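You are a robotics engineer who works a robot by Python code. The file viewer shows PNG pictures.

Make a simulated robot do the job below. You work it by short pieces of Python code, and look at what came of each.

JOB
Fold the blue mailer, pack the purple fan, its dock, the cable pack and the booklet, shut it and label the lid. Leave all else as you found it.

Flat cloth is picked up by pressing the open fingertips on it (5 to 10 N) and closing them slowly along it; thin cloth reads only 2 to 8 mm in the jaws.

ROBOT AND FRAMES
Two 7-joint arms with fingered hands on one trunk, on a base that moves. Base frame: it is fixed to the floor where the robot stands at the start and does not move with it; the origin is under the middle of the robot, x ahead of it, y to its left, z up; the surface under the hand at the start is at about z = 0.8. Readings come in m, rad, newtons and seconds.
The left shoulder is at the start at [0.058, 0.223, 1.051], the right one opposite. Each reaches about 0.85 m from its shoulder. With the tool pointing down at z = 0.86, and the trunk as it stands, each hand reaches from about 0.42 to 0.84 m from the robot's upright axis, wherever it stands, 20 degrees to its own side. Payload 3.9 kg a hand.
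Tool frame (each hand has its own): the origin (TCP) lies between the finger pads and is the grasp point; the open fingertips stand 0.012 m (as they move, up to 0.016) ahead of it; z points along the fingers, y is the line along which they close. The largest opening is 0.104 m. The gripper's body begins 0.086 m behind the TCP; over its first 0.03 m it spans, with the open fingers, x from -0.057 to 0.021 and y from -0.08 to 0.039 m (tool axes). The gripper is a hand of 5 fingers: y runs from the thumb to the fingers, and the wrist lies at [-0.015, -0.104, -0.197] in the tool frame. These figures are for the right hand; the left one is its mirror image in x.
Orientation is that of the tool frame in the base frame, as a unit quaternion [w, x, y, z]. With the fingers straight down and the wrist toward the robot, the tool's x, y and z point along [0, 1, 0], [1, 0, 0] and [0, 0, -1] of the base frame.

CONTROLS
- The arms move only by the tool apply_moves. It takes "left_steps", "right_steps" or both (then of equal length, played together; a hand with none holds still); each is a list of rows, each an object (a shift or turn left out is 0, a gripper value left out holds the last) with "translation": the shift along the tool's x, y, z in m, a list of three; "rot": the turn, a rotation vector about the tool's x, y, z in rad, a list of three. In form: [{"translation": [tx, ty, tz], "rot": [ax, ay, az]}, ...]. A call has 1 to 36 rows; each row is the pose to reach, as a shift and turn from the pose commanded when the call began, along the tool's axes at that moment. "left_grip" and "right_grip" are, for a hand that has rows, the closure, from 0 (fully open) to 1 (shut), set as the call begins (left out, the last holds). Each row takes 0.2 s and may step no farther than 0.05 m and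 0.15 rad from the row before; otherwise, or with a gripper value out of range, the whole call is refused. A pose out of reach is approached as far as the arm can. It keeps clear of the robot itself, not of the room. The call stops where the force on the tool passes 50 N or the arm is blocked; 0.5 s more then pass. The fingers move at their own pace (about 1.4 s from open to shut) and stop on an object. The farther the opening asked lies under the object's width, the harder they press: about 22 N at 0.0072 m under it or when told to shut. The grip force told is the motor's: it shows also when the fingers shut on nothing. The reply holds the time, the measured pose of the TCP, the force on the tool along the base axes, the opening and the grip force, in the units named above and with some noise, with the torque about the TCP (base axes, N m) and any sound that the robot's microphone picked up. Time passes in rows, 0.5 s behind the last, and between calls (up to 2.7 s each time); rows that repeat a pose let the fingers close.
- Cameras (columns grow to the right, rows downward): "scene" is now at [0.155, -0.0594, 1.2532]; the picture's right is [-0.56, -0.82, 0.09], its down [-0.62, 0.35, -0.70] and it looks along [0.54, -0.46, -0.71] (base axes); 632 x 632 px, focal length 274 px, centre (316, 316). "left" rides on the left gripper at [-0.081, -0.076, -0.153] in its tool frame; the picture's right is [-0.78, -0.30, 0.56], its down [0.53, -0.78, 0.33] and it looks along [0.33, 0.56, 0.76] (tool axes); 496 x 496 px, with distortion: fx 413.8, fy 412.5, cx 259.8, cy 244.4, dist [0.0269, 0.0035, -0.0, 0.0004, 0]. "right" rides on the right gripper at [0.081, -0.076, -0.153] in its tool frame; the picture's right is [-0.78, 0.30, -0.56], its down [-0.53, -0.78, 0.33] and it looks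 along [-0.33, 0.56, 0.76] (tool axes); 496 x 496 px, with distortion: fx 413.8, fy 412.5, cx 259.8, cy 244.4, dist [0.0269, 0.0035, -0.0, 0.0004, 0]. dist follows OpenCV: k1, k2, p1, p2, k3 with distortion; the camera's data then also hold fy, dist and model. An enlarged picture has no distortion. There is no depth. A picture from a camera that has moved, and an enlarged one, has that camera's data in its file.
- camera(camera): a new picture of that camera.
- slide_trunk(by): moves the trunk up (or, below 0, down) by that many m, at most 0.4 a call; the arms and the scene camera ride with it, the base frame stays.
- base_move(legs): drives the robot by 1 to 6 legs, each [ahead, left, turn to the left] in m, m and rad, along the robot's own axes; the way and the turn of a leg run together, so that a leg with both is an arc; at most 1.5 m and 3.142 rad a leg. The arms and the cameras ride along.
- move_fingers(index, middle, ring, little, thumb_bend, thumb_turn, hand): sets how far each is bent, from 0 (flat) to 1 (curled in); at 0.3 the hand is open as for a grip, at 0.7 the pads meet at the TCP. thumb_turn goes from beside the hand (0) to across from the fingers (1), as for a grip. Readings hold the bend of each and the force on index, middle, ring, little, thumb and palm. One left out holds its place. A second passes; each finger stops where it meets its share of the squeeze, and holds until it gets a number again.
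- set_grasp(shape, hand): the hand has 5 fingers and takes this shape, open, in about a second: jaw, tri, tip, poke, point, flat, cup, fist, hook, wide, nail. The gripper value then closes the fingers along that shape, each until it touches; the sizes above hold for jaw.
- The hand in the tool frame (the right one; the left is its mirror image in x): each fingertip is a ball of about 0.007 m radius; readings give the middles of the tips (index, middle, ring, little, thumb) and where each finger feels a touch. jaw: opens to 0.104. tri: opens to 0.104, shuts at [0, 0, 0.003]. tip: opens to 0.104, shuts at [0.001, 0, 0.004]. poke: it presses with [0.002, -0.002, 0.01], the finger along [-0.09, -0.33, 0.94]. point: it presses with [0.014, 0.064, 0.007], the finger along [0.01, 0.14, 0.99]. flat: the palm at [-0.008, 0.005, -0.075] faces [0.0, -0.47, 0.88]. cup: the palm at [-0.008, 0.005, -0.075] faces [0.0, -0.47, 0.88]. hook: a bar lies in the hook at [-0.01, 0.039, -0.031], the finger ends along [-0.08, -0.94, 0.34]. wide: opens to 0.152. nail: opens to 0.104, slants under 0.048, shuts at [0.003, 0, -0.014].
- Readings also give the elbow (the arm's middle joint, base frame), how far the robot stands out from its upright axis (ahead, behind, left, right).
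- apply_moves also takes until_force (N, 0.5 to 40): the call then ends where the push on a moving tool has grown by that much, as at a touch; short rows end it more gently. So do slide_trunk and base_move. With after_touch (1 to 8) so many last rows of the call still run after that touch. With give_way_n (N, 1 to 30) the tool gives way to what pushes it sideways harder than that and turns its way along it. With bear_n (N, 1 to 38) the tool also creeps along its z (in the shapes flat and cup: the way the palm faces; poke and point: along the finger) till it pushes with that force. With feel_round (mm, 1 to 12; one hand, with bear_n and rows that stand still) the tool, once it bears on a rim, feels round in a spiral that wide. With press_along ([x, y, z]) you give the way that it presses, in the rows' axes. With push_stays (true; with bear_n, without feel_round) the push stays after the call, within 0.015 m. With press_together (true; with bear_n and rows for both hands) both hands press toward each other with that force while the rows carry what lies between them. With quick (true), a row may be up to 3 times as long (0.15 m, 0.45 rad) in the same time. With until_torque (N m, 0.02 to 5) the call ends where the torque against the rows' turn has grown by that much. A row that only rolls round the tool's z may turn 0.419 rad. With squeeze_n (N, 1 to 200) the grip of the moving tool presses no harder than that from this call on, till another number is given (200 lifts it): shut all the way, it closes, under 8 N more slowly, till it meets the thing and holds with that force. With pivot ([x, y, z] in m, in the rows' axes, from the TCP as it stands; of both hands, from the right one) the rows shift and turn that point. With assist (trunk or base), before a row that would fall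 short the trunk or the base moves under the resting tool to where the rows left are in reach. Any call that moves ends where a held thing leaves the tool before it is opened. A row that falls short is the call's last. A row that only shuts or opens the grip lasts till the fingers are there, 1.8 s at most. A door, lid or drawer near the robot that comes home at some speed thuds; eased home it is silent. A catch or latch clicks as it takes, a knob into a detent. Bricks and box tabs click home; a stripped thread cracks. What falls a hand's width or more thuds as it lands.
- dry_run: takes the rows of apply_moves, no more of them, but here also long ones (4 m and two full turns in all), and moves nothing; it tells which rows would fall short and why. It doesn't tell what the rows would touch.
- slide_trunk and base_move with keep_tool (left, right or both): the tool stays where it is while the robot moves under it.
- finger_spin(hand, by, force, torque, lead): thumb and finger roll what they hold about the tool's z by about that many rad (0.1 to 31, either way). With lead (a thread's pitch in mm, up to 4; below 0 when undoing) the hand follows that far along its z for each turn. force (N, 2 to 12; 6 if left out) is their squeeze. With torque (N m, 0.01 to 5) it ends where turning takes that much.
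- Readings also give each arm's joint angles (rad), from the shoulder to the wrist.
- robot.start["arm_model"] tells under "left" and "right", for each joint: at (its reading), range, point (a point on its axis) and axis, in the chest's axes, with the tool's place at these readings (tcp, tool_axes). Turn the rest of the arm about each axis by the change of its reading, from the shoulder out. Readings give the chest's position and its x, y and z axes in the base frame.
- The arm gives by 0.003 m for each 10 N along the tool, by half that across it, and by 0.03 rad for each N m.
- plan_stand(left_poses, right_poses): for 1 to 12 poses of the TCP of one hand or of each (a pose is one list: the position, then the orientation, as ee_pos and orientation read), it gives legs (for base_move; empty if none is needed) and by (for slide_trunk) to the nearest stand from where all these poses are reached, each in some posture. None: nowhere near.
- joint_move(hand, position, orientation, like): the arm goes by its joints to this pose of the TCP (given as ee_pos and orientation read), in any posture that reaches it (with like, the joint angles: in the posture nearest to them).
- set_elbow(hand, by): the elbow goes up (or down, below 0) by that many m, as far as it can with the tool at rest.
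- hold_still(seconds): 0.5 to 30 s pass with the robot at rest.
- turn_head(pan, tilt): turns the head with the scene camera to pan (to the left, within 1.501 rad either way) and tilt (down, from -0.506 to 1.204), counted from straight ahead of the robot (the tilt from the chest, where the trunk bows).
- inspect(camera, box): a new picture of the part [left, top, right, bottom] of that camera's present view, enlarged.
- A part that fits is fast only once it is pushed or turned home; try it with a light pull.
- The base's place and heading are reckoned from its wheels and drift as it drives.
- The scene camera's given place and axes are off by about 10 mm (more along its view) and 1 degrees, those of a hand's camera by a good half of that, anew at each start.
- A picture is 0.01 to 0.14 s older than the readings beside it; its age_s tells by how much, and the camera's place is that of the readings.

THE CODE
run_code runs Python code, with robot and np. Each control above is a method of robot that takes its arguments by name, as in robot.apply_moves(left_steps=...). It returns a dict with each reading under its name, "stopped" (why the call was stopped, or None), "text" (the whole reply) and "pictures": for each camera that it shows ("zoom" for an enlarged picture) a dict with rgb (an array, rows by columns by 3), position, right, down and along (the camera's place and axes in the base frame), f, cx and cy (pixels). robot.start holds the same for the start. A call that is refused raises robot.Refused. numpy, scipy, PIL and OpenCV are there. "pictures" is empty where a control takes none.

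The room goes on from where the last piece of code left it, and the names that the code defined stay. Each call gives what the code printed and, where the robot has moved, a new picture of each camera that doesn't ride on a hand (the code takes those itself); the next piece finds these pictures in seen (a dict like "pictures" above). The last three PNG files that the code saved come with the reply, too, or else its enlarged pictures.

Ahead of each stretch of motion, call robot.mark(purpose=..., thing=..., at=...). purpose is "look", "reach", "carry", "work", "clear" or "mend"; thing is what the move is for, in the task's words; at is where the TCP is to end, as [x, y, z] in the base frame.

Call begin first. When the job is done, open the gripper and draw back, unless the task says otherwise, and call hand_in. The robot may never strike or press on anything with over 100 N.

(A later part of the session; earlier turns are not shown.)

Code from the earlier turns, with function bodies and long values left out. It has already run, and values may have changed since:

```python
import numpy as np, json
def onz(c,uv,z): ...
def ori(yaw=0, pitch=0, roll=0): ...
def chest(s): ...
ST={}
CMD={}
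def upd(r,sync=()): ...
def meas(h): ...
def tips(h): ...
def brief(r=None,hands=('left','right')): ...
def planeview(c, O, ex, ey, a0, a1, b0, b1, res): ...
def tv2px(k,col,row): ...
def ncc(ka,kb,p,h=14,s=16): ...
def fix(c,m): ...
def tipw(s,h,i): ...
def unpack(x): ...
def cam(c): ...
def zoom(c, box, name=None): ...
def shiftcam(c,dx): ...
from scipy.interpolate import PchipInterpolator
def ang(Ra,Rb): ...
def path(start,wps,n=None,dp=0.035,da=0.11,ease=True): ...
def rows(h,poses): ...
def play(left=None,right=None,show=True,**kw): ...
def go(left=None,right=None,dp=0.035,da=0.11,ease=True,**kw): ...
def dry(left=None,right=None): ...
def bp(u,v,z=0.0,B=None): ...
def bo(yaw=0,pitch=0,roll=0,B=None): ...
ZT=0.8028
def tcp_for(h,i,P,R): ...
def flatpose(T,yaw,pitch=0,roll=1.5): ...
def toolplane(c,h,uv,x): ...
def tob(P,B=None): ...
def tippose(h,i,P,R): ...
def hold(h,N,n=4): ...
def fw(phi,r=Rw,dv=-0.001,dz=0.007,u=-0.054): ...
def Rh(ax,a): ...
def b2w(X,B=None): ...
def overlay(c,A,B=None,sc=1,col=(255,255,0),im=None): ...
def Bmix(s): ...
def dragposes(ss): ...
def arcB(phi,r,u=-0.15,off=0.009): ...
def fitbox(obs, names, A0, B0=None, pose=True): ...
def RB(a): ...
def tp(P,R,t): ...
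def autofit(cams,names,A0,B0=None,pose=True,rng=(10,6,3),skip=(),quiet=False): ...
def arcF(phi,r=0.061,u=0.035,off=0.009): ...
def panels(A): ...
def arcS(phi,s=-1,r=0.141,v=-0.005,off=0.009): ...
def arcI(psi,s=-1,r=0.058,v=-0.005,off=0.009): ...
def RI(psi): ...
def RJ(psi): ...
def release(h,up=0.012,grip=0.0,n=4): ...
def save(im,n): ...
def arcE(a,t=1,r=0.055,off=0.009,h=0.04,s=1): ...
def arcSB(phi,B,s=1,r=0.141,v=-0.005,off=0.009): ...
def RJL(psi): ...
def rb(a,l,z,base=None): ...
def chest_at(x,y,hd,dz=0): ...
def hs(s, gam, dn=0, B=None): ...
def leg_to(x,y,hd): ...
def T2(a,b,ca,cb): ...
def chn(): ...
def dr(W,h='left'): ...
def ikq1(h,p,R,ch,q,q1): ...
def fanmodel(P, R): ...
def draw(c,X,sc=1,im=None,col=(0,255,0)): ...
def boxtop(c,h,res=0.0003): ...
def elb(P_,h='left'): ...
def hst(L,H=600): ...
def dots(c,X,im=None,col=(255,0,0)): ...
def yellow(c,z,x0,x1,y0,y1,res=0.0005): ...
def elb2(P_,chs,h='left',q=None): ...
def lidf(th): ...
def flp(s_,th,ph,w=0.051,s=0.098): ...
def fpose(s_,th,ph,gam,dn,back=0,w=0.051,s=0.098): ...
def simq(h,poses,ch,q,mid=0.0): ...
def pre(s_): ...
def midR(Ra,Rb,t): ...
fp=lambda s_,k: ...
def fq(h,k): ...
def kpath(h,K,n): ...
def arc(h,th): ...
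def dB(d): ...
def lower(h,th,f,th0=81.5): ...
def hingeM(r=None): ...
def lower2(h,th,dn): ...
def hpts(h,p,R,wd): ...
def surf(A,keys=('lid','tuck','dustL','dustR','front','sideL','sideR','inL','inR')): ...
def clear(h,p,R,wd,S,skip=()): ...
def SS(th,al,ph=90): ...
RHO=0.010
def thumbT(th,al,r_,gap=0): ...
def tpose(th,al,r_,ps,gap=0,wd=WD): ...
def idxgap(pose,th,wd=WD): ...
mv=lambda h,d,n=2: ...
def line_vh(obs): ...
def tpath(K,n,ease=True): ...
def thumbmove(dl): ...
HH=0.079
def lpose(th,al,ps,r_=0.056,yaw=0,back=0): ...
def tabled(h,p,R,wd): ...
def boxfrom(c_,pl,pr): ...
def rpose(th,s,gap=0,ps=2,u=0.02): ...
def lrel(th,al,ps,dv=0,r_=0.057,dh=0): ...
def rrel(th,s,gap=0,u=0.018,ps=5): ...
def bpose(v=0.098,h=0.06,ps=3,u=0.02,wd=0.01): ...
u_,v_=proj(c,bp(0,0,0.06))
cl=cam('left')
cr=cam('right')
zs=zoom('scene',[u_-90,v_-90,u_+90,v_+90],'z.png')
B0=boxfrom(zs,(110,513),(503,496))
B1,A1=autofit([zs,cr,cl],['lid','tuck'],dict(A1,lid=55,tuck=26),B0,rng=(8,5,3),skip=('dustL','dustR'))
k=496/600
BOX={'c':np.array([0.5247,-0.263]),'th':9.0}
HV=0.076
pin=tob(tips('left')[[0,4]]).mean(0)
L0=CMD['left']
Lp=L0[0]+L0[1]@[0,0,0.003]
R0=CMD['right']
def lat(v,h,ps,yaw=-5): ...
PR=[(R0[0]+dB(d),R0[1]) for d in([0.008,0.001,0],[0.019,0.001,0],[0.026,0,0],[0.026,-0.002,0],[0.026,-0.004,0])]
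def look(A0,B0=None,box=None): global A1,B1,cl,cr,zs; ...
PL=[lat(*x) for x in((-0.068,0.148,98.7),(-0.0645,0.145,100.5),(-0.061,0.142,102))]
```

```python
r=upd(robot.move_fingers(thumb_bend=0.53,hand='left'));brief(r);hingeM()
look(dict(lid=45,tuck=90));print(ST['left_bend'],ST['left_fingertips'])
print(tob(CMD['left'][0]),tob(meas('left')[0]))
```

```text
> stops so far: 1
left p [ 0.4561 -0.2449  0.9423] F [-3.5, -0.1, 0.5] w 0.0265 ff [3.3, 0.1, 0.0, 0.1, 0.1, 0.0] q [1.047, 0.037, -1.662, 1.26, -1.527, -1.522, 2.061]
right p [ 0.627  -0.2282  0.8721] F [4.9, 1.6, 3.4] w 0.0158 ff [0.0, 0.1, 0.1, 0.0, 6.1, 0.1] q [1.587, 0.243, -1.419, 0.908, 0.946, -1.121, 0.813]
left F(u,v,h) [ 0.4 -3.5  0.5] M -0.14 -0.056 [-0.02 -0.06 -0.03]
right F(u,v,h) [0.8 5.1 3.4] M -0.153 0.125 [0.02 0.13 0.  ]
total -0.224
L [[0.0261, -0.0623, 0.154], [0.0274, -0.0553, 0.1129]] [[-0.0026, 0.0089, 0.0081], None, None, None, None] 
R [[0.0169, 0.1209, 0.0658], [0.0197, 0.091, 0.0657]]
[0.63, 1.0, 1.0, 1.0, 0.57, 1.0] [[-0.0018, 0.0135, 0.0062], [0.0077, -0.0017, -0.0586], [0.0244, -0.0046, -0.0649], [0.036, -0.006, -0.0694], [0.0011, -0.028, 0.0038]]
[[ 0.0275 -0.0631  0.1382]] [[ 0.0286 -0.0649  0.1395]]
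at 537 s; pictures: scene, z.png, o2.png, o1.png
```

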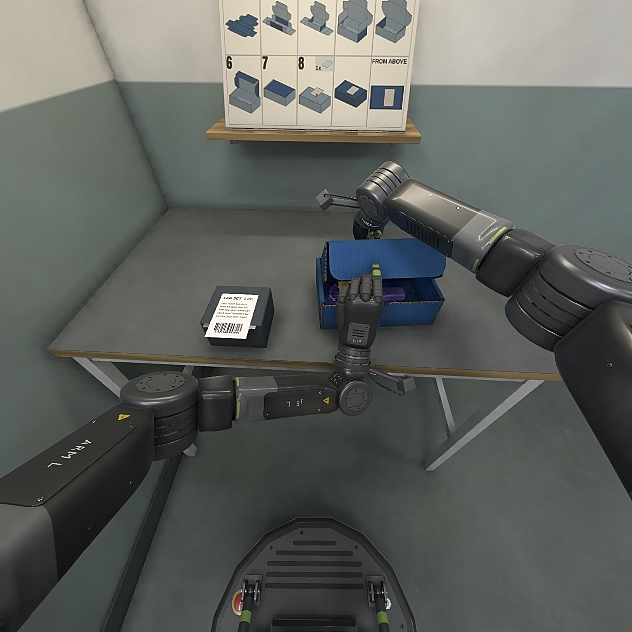

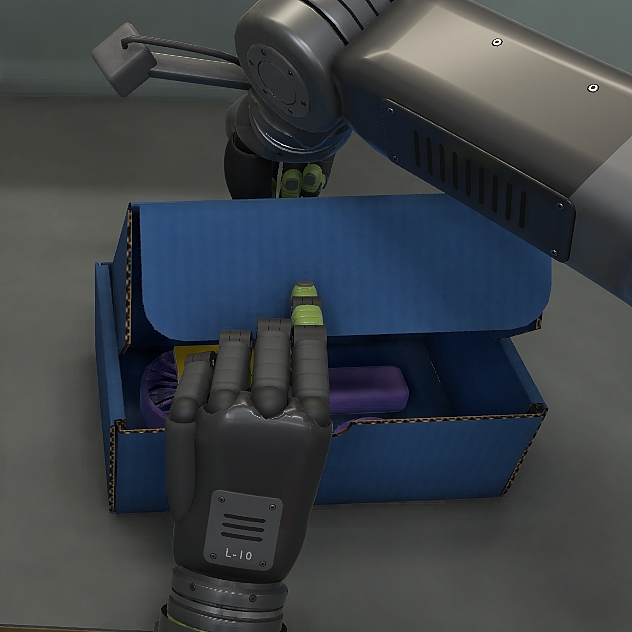

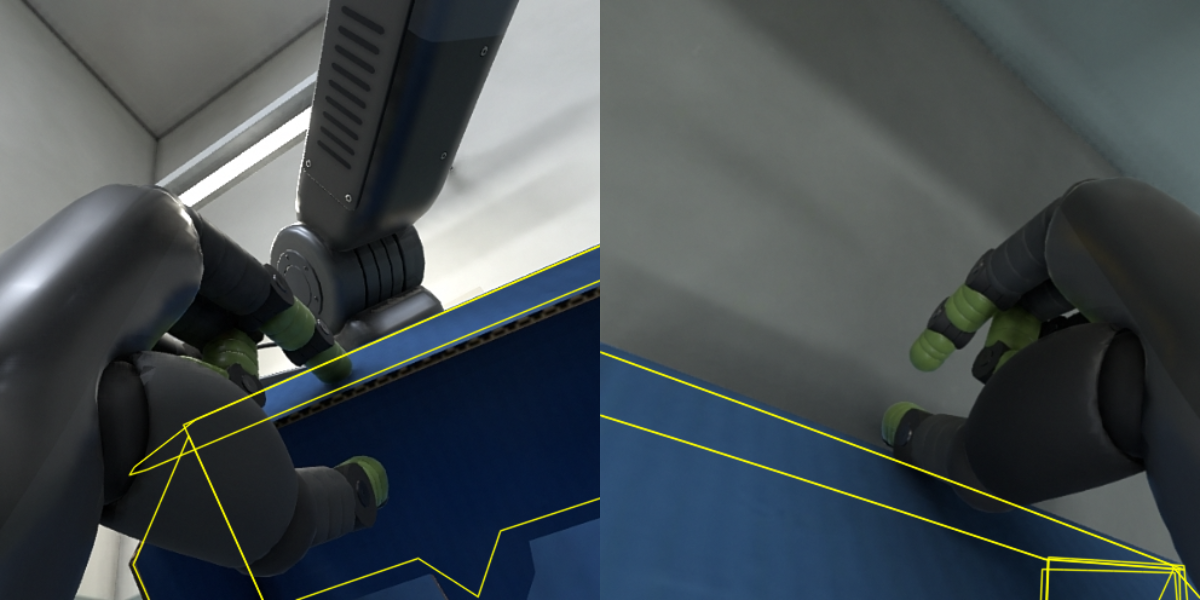

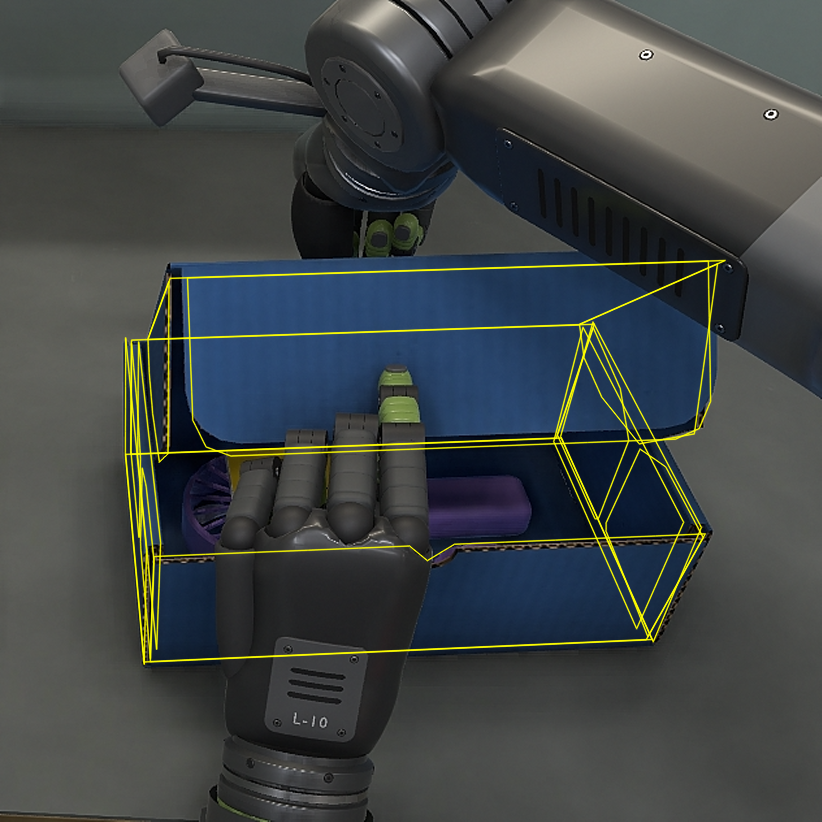

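```python
IT=np.array(ST['left_fingertips'][0]);I0=tob(tips('left')[0])[0];L0=CMD['left'];Ic=L0[0]+L0[1]@IT
def idxT(th,al,r_,rho): return thumbT(th,al,r_,rho-RHO)
print(I0,idxT(47.5,95,0.051,0.005))
def ipose(th,al,r_,rho,ps,yaw):
    P=idxT(th,al,r_,rho);b=idxT(47.5,95,0.051,0.005)
    return tp(Ic+dB([0,P[0]-b[0],P[1]-b[1]]),ori(yaw,ps),IT)
def thumbclear(p,R,S):
    pts=np.array([(0.001,-0.028,0.004),(0,-0.039,-0.018),(0,-0.043,-0.055),(0,-0.045,-0.095)]);rr=np.array([.009,.011,.017,.024])
    X=tob(p+pts@R.T);return {k:np.round((S[k].query(X)[0]-rr-0.0014).min(),4) for k in('tuck','front')}
KK=np.array([(47.5,95,.051,.005,102,-5),(45.5,95,.049,.0055,90,-3),(43,96,.047,.006,78,-1),(40,99,.045,.007,66,1),(36,103,.043,.008,58,2),(31,105,.042,.0085,54,3),(26,103,.042,.0085,53,3),(22,100,.042,.0085,53,3)])
for kk in KK:
    w_=ipose(*kk);print(kk[:2],np.round(tob(w_[0]+w_[1]@IT)[0],4),thumbclear(*w_,SS(kk[0],kk[1])),'tip',np.round(thumbT(kk[0],kk[1],0.072,-RHO),4),tabled('left',*w_,0.03))
```

```text
[ 0.0261 -0.0623  0.154 ] [-0.0625  0.1543]
[47.5 95. ] [ 0.0249 -0.0604  0.1527] {'tuck': np.float64(0.0189), 'front': np.float64(0.006)} tip [-0.073   0.1354] (np.float64(0.008), 18)
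[45.5 95. ] [ 0.0249 -0.062   0.1497] {'tuck': np.float64(0.0129), 'front': np.float64(0.0067)} tip [-0.0748  0.1302] (np.float64(0.046), 18)
[43. 96.] [ 0.0249 -0.0636  0.1448] {'tuck': np.float64(0.0068), 'front': np.float64(0.0124)} tip [-0.0759  0.1228] (np.float64(0.084), 19)
[40. 99.] [ 0.0249 -0.0649  0.1379] {'tuck': np.float64(0.0039), 'front': np.float64(0.0124)} tip [-0.0748  0.1127] (np.float64(0.096), 5)
[ 36. 103.] [ 0.0249 -0.0662  0.1283] {'tuck': np.float64(0.0086), 'front': np.float64(0.0069)} tip [-0.0723  0.1   ] (np.float64(0.093), 5)
[ 31. 105.] [ 0.0249 -0.069   0.1159] {'tuck': np.float64(0.0143), 'front': np.float64(0.0025)} tip [-0.0711  0.0863] (np.float64(0.083), 4)
[ 26. 103.] [ 0.0249 -0.0731  0.1035] {'tuck': np.float64(0.0164), 'front': np.float64(0.0064)} tip [-0.0737  0.0739] (np.float64(0.071), 4)
[ 22. 100.] [ 0.0249 -0.0767  0.0938] {'tuck': np.float64(0.017), 'front': np.float64(0.0107)} tip [-0.0767  0.0642] (np.float64(0.061), 4)
at 537 s; pictures: none, as the robot has not moved
```

```python
KK=np.array([(47.5,95,.051,.005,102,-5),(45.5,95,.049,.0055,88,-3),(43.5,95,.047,.0065,72,-1),(41,98,.044,.0075,58,1),(36,103,.042,.008,50,3)])
n=11;t=np.arange(1,n+1)/n;t=0.8*t+0.2*(3*t**2-2*t**3)
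Kn=PchipInterpolator([0,.24,.51,.76,1],KK)(t);PL=[ipose(*x) for x in Kn]
print([min(thumbclear(*w_,SS(x[0],x[1])).values()) for w_,x in zip(PL,Kn)])
r=play(left=PL);CMD['left']=PL[-1];hingeM()
look(dict(lid=54,tuck=103));print(ST['left_bend'],ST['left_fingertips'])
```

```text
[np.float64(0.0068), np.float64(0.0065), np.float64(0.0083), np.float64(0.0093), np.float64(0.0068), np.float64(0.0048), np.float64(0.0037), np.float64(0.0044), np.float64(0.0064), np.float64(0.0092), np.float64(0.0121)]
  > left joints allow a turn about the tool's z of: [3.491, -0.698]
  > stops so far: 1
left p [ 0.44   -0.2468  0.9269] F [-3.1, -1.2, 2.7] w 0.0314 ff [3.9, 0.0, 0.1, 0.0, 0.0, 0.1] q [1.007, 0.01, -1.304, 1.778, -0.586, -1.532, 1.239]
right p [ 0.6266 -0.2279  0.8718] F [3.4, 1.0, 3.5] w 0.0171 ff [0.0, 0.0, 0.0, 0.1, 5.1, 0.1] q [1.585, 0.243, -1.421, 0.906, 0.946, -1.119, 0.813]
left F(u,v,h) [-0.7 -3.2  2.7] M 0.278 -0.112 [ 0.02 -0.11 -0.02]
right F(u,v,h) [0.5 3.5 3.5] M -0.141 0.124 [0.03 0.13 0.  ]
total 0.149
L [[0.0261, -0.0631, 0.134], [0.0318, -0.0956, 0.1017]] [[-0.0049, 0.0236, 0.0145], None, None, None, None] 
R [[0.0172, 0.1205, 0.0655], [0.0208, 0.0917, 0.0667]]
[0.56, 1.0, 1.0, 1.0, 0.57, 1.0] [[-0.0012, 0.0193, 0.0076], [0.0077, -0.0017, -0.0586], [0.0244, -0.0046, -0.0649], [0.036, -0.006, -0.0694], [0.001, -0.0266, 0.0032]]
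at 540 s; pictures: scene, z.png, o2.png, o1.png
```

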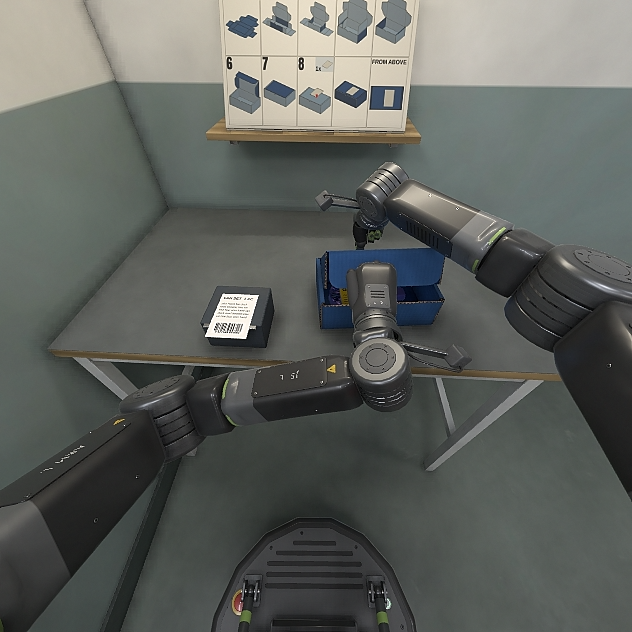

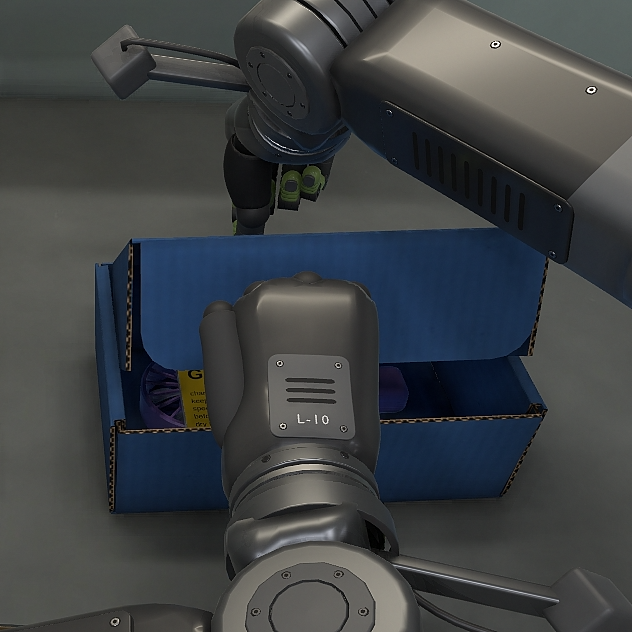

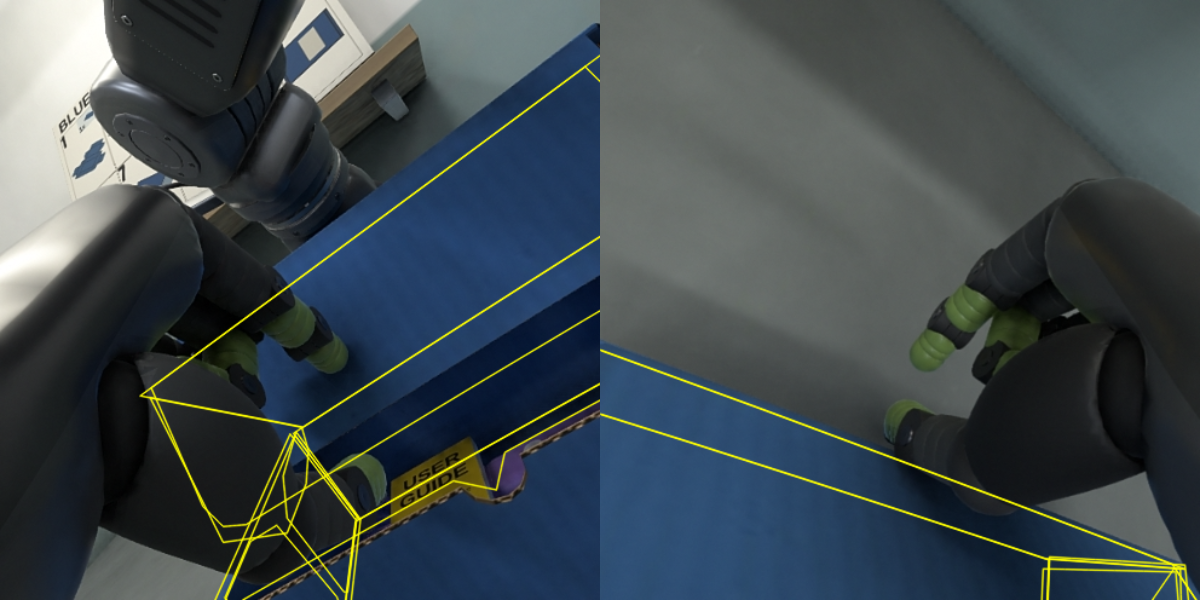

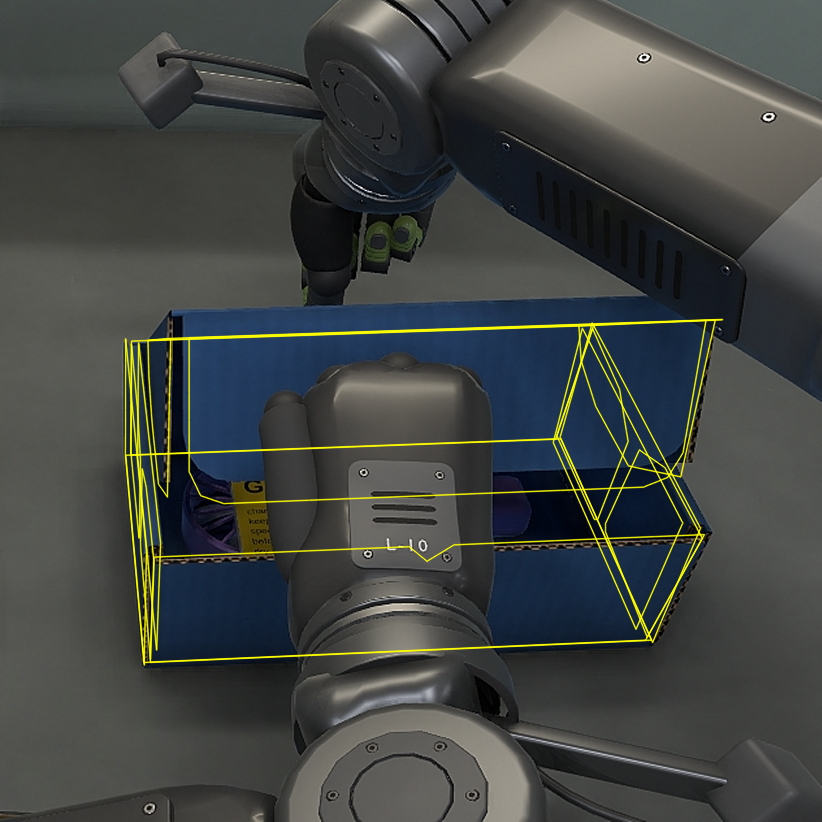

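```python
k=496/600
def state(cl_tip,zs_tip,cl_cr,zs_cr,cl_f=None,zs_f=None):
    tip=line_vh([(cl,np.array(cl_tip)*k),(zs,zs_tip)]);cre=line_vh([(cl,np.array(cl_cr)*k),(zs,zs_cr)])
    d=tip-cre;e=cre-[HV,HH];th=np.degrees(np.arctan2(e[1],-e[0]));di=np.degrees(np.arctan2(d[1],-d[0]))
    print('tip',tip,'crease',cre,'theta %.1f alpha %.1f'%(th,th-di),'len %.4f %.4f'%(np.hypot(*e),np.hypot(*d)))
    if cl_f: print('front top',line_vh([(cl,np.array(cl_f)*k),(zs,zs_f)]))
state((450,372),(430,361),(400,172),(400,232),(570,428),(450,417))
```

```text
tip [-0.0656  0.1054] crease [-0.0406  0.1749] theta 39.5 alpha 109.6 len 0.1510 0.0739
front top [-0.0788  0.0729]
at 540 s; pictures: none, as the robot has not moved
```

```python
IT=np.array(ST['left_fingertips'][0]);L0=CMD['left'];Ic=L0[0]+L0[1]@IT;b_=idxT(39.5,109,0.046,0.008)
print(tob(tips('left')[0]),b_)
def ip2(th,al,r_,ps=50):
    P=idxT(th,al,r_,0.008);return tp(Ic+dB([0,P[0]-b_[0],P[1]-b_[1]]),ori(3,ps),IT)
PL=[ip2(*x) for x in((38,108.5,.046),(35.5,107.5,.046),(33,106.5,.046),(30.5,105.5,.046),(29,105,.046))]
r=play(left=PL);CMD['left']=PL[-1];hingeM()
look(dict(lid=60,tuck=105));print(ST['left_bend'],ST['left_fingertips'][0])
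```

```text
[[ 0.0261 -0.0631  0.134 ]] [-0.0622  0.1332]
  > left joints allow a turn about the tool's z of: [3.491, -0.698]
  > stops so far: 1
left p [ 0.4314 -0.2489  0.9031] F [-3.5, -0.5, 2.0] w 0.0309 ff [3.5, 0.1, 0.0, 0.0, 0.0, 0.0] q [0.969, 0.021, -1.353, 1.766, -0.634, -1.534, 1.292]
right p [ 0.6266 -0.2283  0.8717] F [3.3, 0.4, 2.3] w 0.0158 ff [0.0, 0.1, 0.1, 0.1, 4.4, 0.1] q [1.583, 0.243, -1.421, 0.906, 0.944, -1.117, 0.813]
left F(u,v,h) [ 0.1 -3.5  2. ] M 0.257 -0.059 [ 0.   -0.06  0.01]
right F(u,v,h) [-0.1  3.3  2.3] M -0.103 0.092 [-0.02  0.09 -0.03]
total 0.187
L [[0.0232, -0.0737, 0.1096], [0.0311, -0.1044, 0.0779]] [[-0.0011, 0.0219, 0.0139], None, None, None, None] 
R [[0.0168, 0.1205, 0.0654], [0.0199, 0.0916, 0.0655]]
[0.57, 1.0, 1.0, 1.0, 0.57, 1.0] [-0.0035, 0.0179, 0.0068]
at 542 s; pictures: scene, z.png, o2.png, o1.png
```

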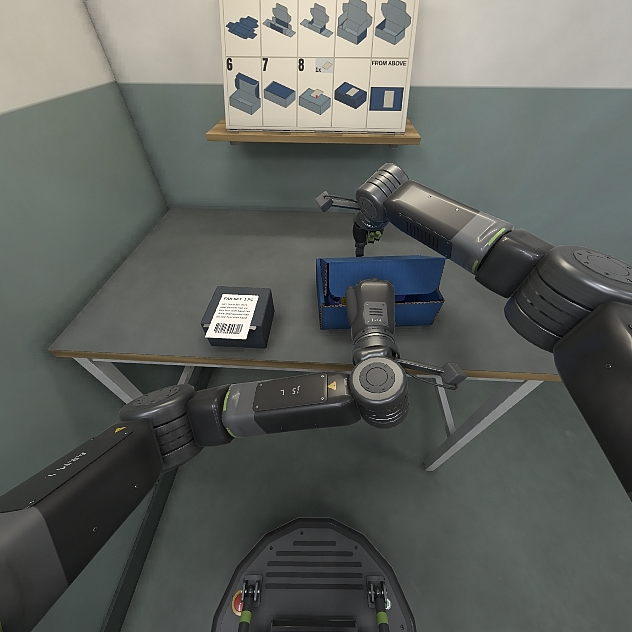

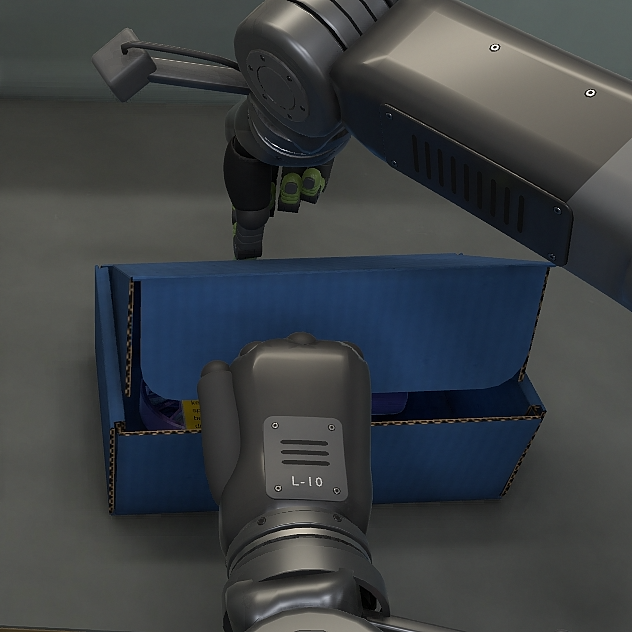

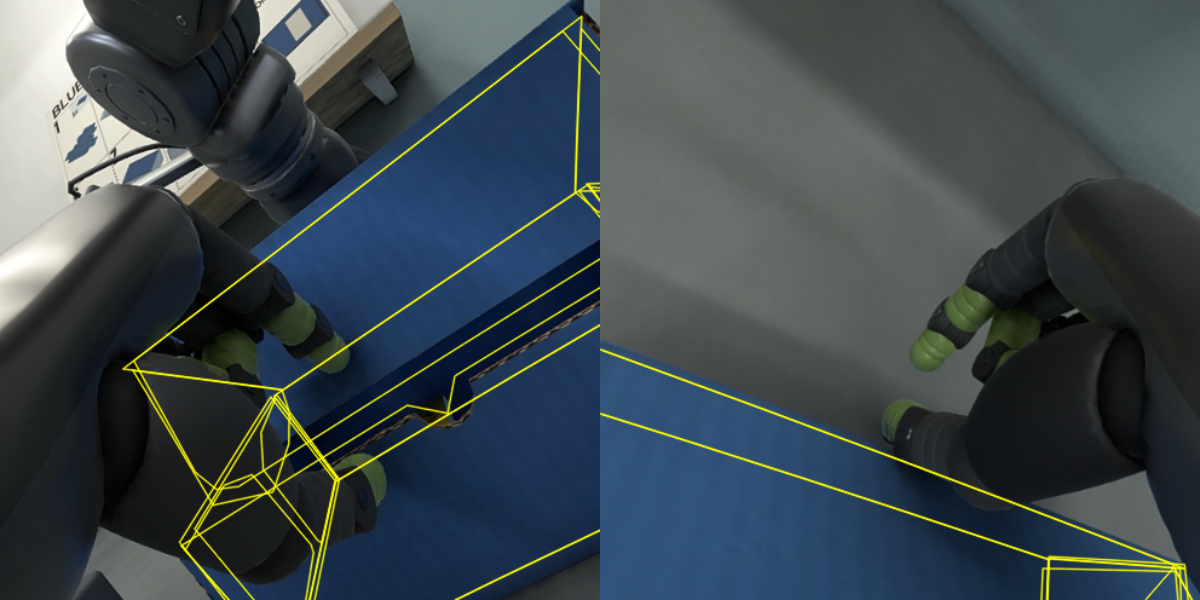

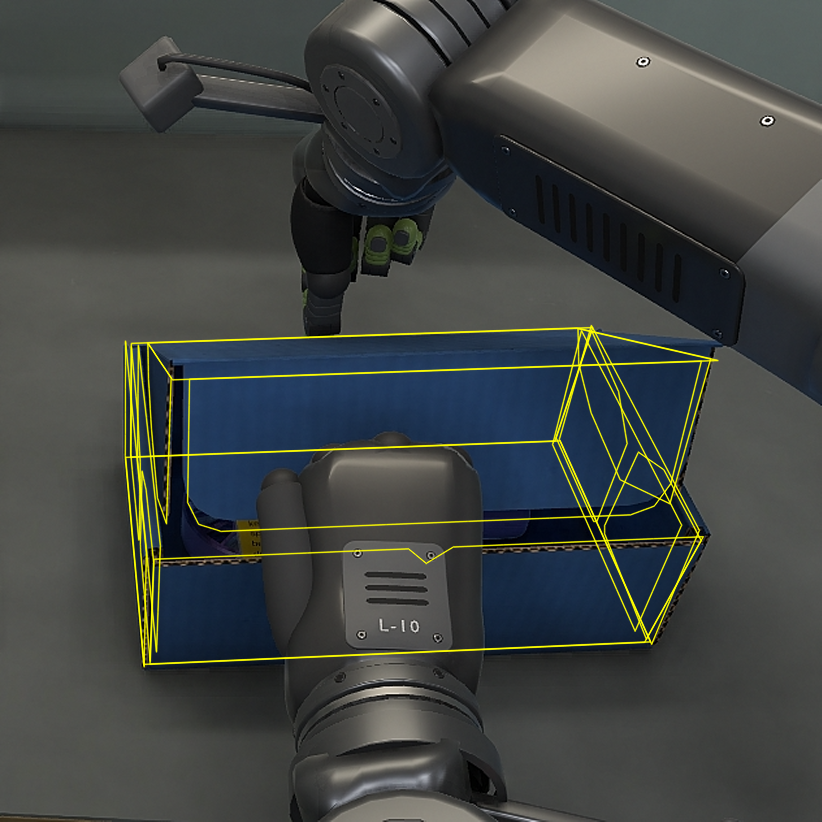

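```python
state((450,335),(430,391),(400,134),(400,270),(540,342),(450,419))
I=tob(tips('left')[0])[0];print(I)
```

```text
tip [-0.0705  0.088 ] crease [-0.0502  0.1589] theta 32.3 alpha 106.3 len 0.1494 0.0738
front top [-0.077   0.0708]
[ 0.0232 -0.0737  0.1096]
at 542 s; pictures: none, as the robot has not moved
```

```python
L0=CMD['left']
PL=[(L0[0]+dB([0,a,b]),L0[1]) for a,b in((-0.0012,-0.005),(-0.0027,-0.0105),(-0.0042,-0.0155),(-0.0055,-0.019))]
r=play(left=PL);CMD['left']=PL[-1];hingeM()
look(dict(lid=65,tuck=102));print(ST['left_bend'],ST['left_fingertips'][0])
zl=zoom('left',[240,150,496,406],'zl.png')
```

```text
> left joints allow a turn about the tool's z of: [3.491, -0.698]
  > stops so far: 1
left p [ 0.4256 -0.2488  0.8834] F [-1.9, 0.4, 1.9] w 0.0309 ff [2.4, 0.1, 0.1, 0.0, 0.0, 0.0] q [0.934, 0.026, -1.377, 1.751, -0.674, -1.524, 1.325]
right p [ 0.6268 -0.228   0.8717] F [3.8, 0.7, 2.9] w 0.0142 ff [0.0, 0.0, 0.0, 0.0, 4.8, 0.1] q [1.583, 0.241, -1.421, 0.906, 0.944, -1.117, 0.813]
left F(u,v,h) [ 0.7 -1.8  1.9] M 0.323 -0.038 [-0.01 -0.04 -0.06]
right F(u,v,h) [0.1 3.9 2.9] M -0.127 0.102 [0.04 0.11 0.  ]
total 0.261
L [[0.0243, -0.0794, 0.09], [0.032, -0.1101, 0.0582]] [[-0.0017, 0.0218, 0.0135], None, None, None, None] 
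R [[0.0171, 0.1207, 0.0654], [0.0202, 0.0919, 0.0655]]
[0.57, 1.0, 1.0, 1.0, 0.57, 1.0] [-0.0035, 0.0179, 0.0068]
at 543 s; pictures: scene, o2.png, o1.png, zl.png
```

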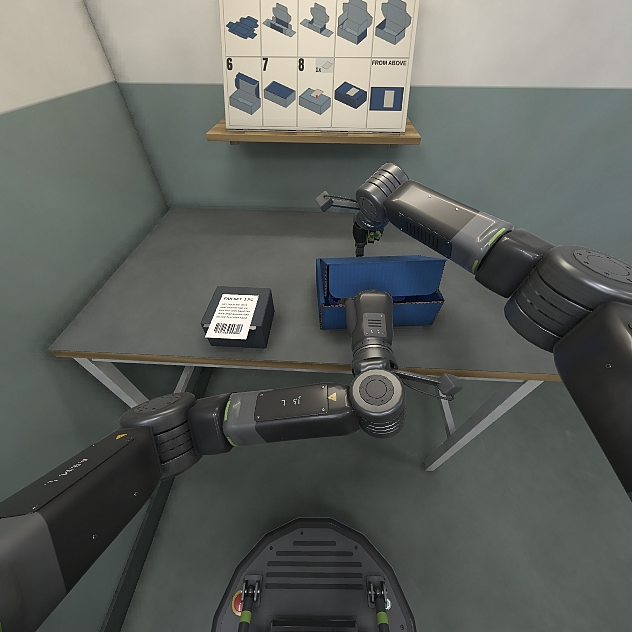

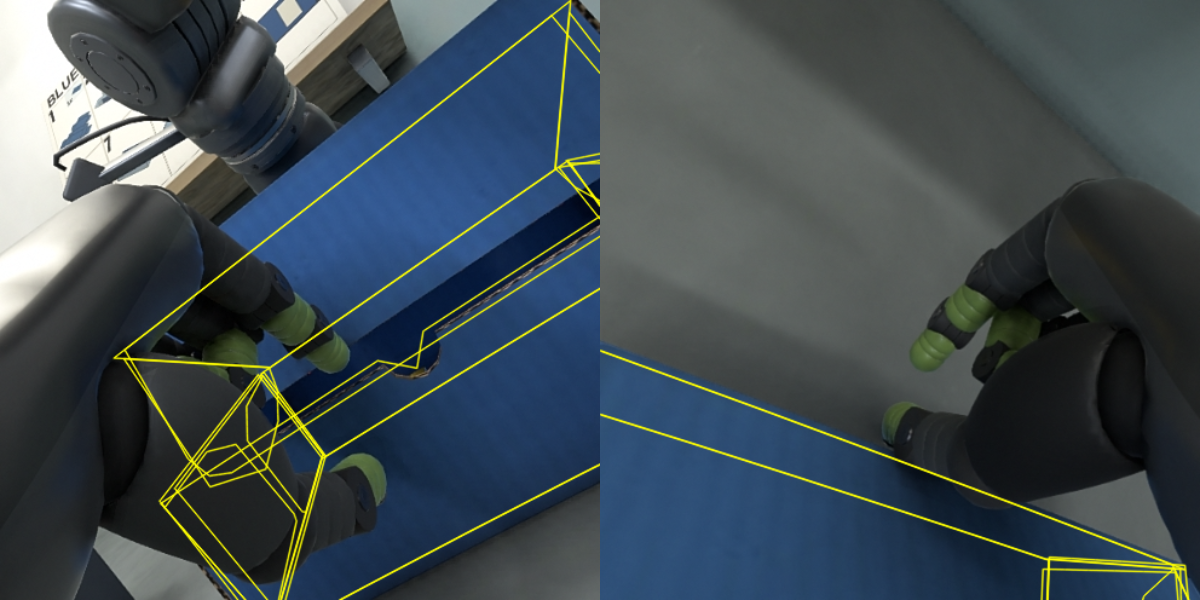

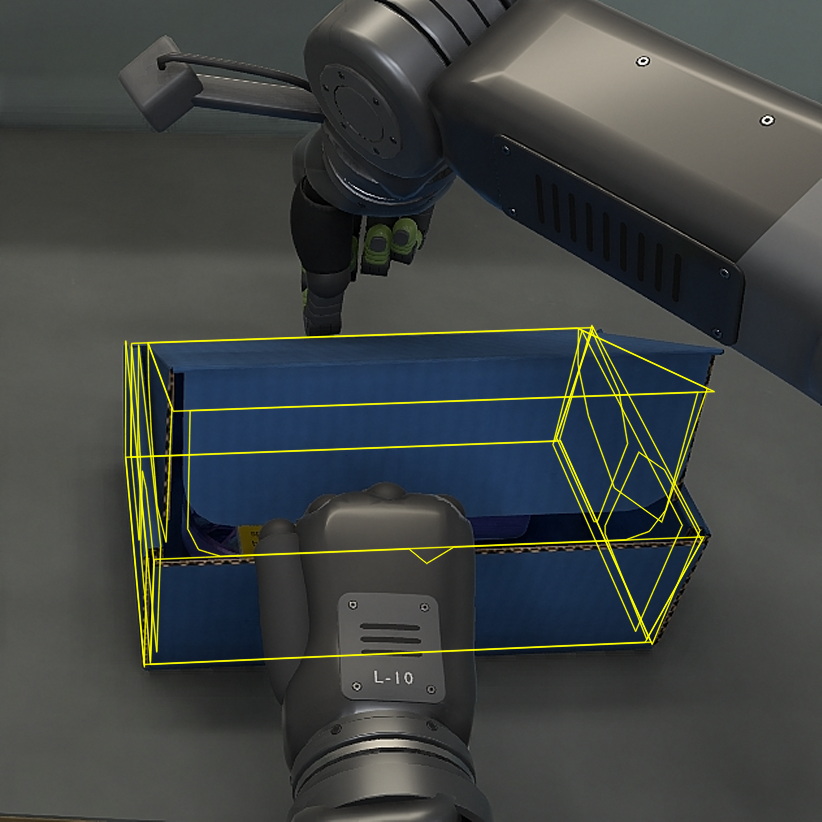

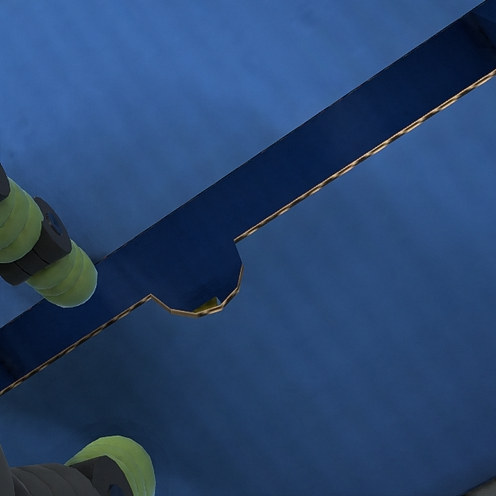

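```python
T0=tob(tips('right')[4])[0];R0=CMD['right'];print(T0)
pts=[(0.0868,0.0752),(0.0818,0.0832),(0.074,0.089),(0.061,0.0945),(0.046,0.0995),(0.032,0.103),(0.022,0.105)]
PR=[(R0[0]+dB([0,a-T0[1],b-T0[2]]),R0[1]) for a,b in pts]
robot.mark(purpose='work',thing='lid of the mailer',at=[float(x) for x in PR[-1][0]])
r=play(right=PR);CMD['right']=PR[-1];hingeM()
look(dict(lid=69,tuck=100))
zl=zoom('left',[240,150,496,406],'zl.png')
```

```text
[0.0202 0.0919 0.0655]
  > right joints allow a turn about the tool's z of: [1.396, -1.571]
  > stops so far: 1
left p [ 0.4251 -0.2493  0.8832] F [-4.5, -0.3, 0.9] w 0.0348 ff [0.1, 0.7, 0.0, 0.0, 3.7, 0.0] q [0.934, 0.024, -1.377, 1.754, -0.672, -1.527, 1.321]
right p [ 0.5586 -0.2393  0.9114] F [8.4, 1.6, 3.9] w 0.0139 ff [0.0, 0.0, 0.1, 0.0, 9.4, 0.0] q [1.63, 0.447, -1.426, 1.379, 0.927, -1.309, 1.031]
left F(u,v,h) [ 0.4 -4.5  0.9] M 0.149 0.048 [0.01 0.05 0.01]
right F(u,v,h) [0.3 8.5 3.9] M 0.404 -0.061 [ 0.01 -0.06 -0.04]
total 0.54
L [[0.0251, -0.0782, 0.0902], [0.0319, -0.1141, 0.0543]] [None, [0.0098, 0.0396, -0.0785], None, None, [0.0024, -0.0269, 0.0067]] 
R [[0.0166, 0.0516, 0.1052], [0.0198, 0.0307, 0.1067]]
at 545 s; pictures: scene, o2.png, o1.png, zl.png
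```

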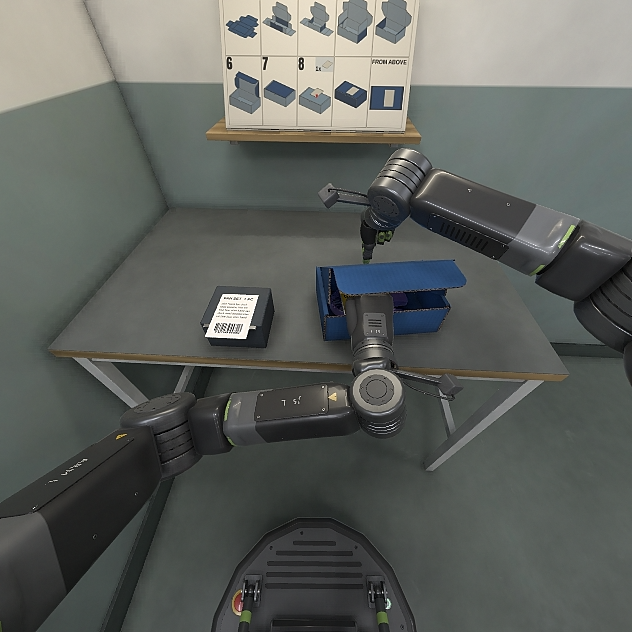

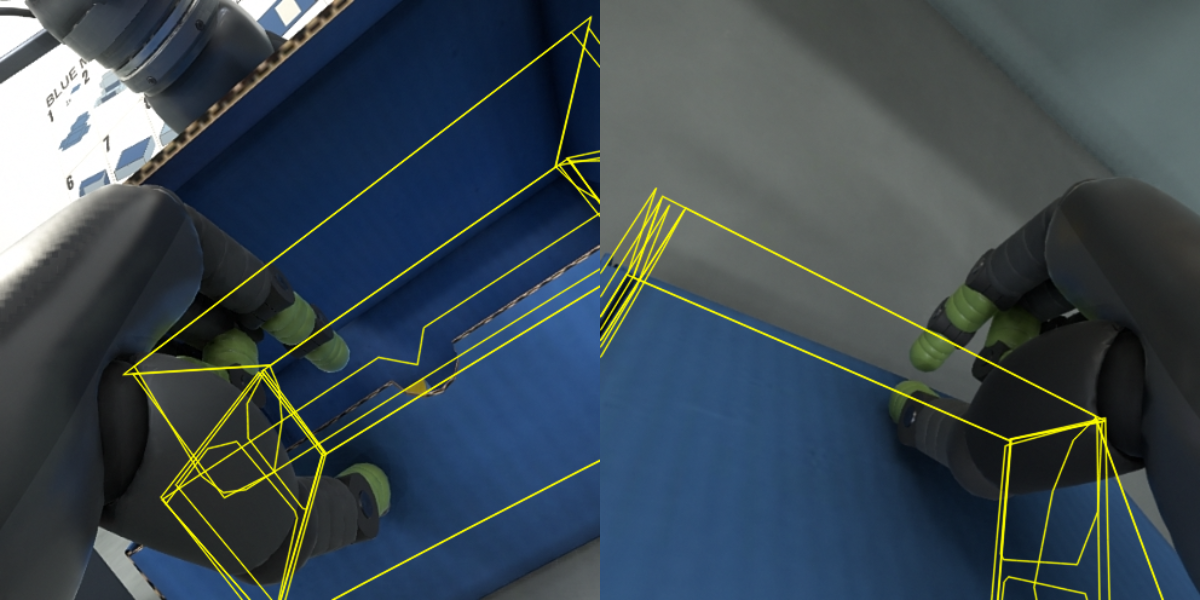

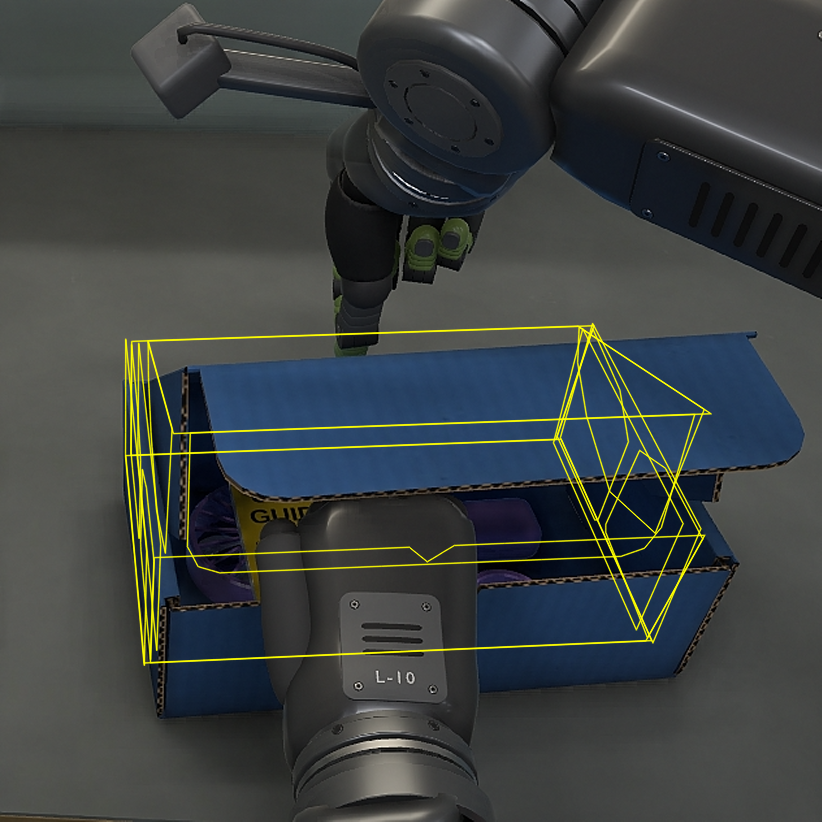

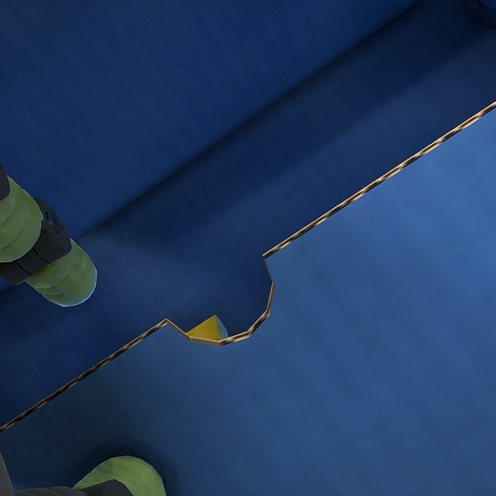

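```python
zs=zoom('scene',[u_-90,v_-80,u_+100,v_+110],'z.png')
B0={'c':BOX['c']-[0.027,0.009],'th':10.5}
B1,A1=autofit([zs,cr,cl],['lid','tuck'],dict(A1,lid=54,tuck=55),B0,rng=(12,6,3),skip=('dustL','dustR'))
save(hst([overlay(cl,A1,B1),overlay(cr,A1,B1)]),'o2.png');save(overlay(zs,A1,B1,1.3),'o1.png')
print(tob(tips('left'),B1),tob(tips('right')[[0,4]],B1))
```

```text
{'c': array([ 0.495 , -0.2679]), 'th': 11.5} {'back': 90.0, 'lid': 52.9, 'front': 86.0, 'sideR': 92.4, 'sideL': 90.0, 'earBR': 90.0, 'earFR': 90.0, 'inR': 180.0, 'earBL': 90.0, 'earFL': 90.0, 'inL': 180.0, 'dustR': 89.0, 'dustL': 89.0, 'tuck': -10.5} 224 med 0.37
[[ 0.0273 -0.047   0.0902]
 [ 0.0467 -0.109   0.1168]
 [ 0.0642 -0.1131  0.1187]
 [ 0.0763 -0.1157  0.1205]
 [ 0.0358 -0.0825  0.0543]] [[0.0132 0.0824 0.1052]
 [0.0174 0.0616 0.1067]]
at 545 s; pictures: z.png, o2.png, o1.png
```

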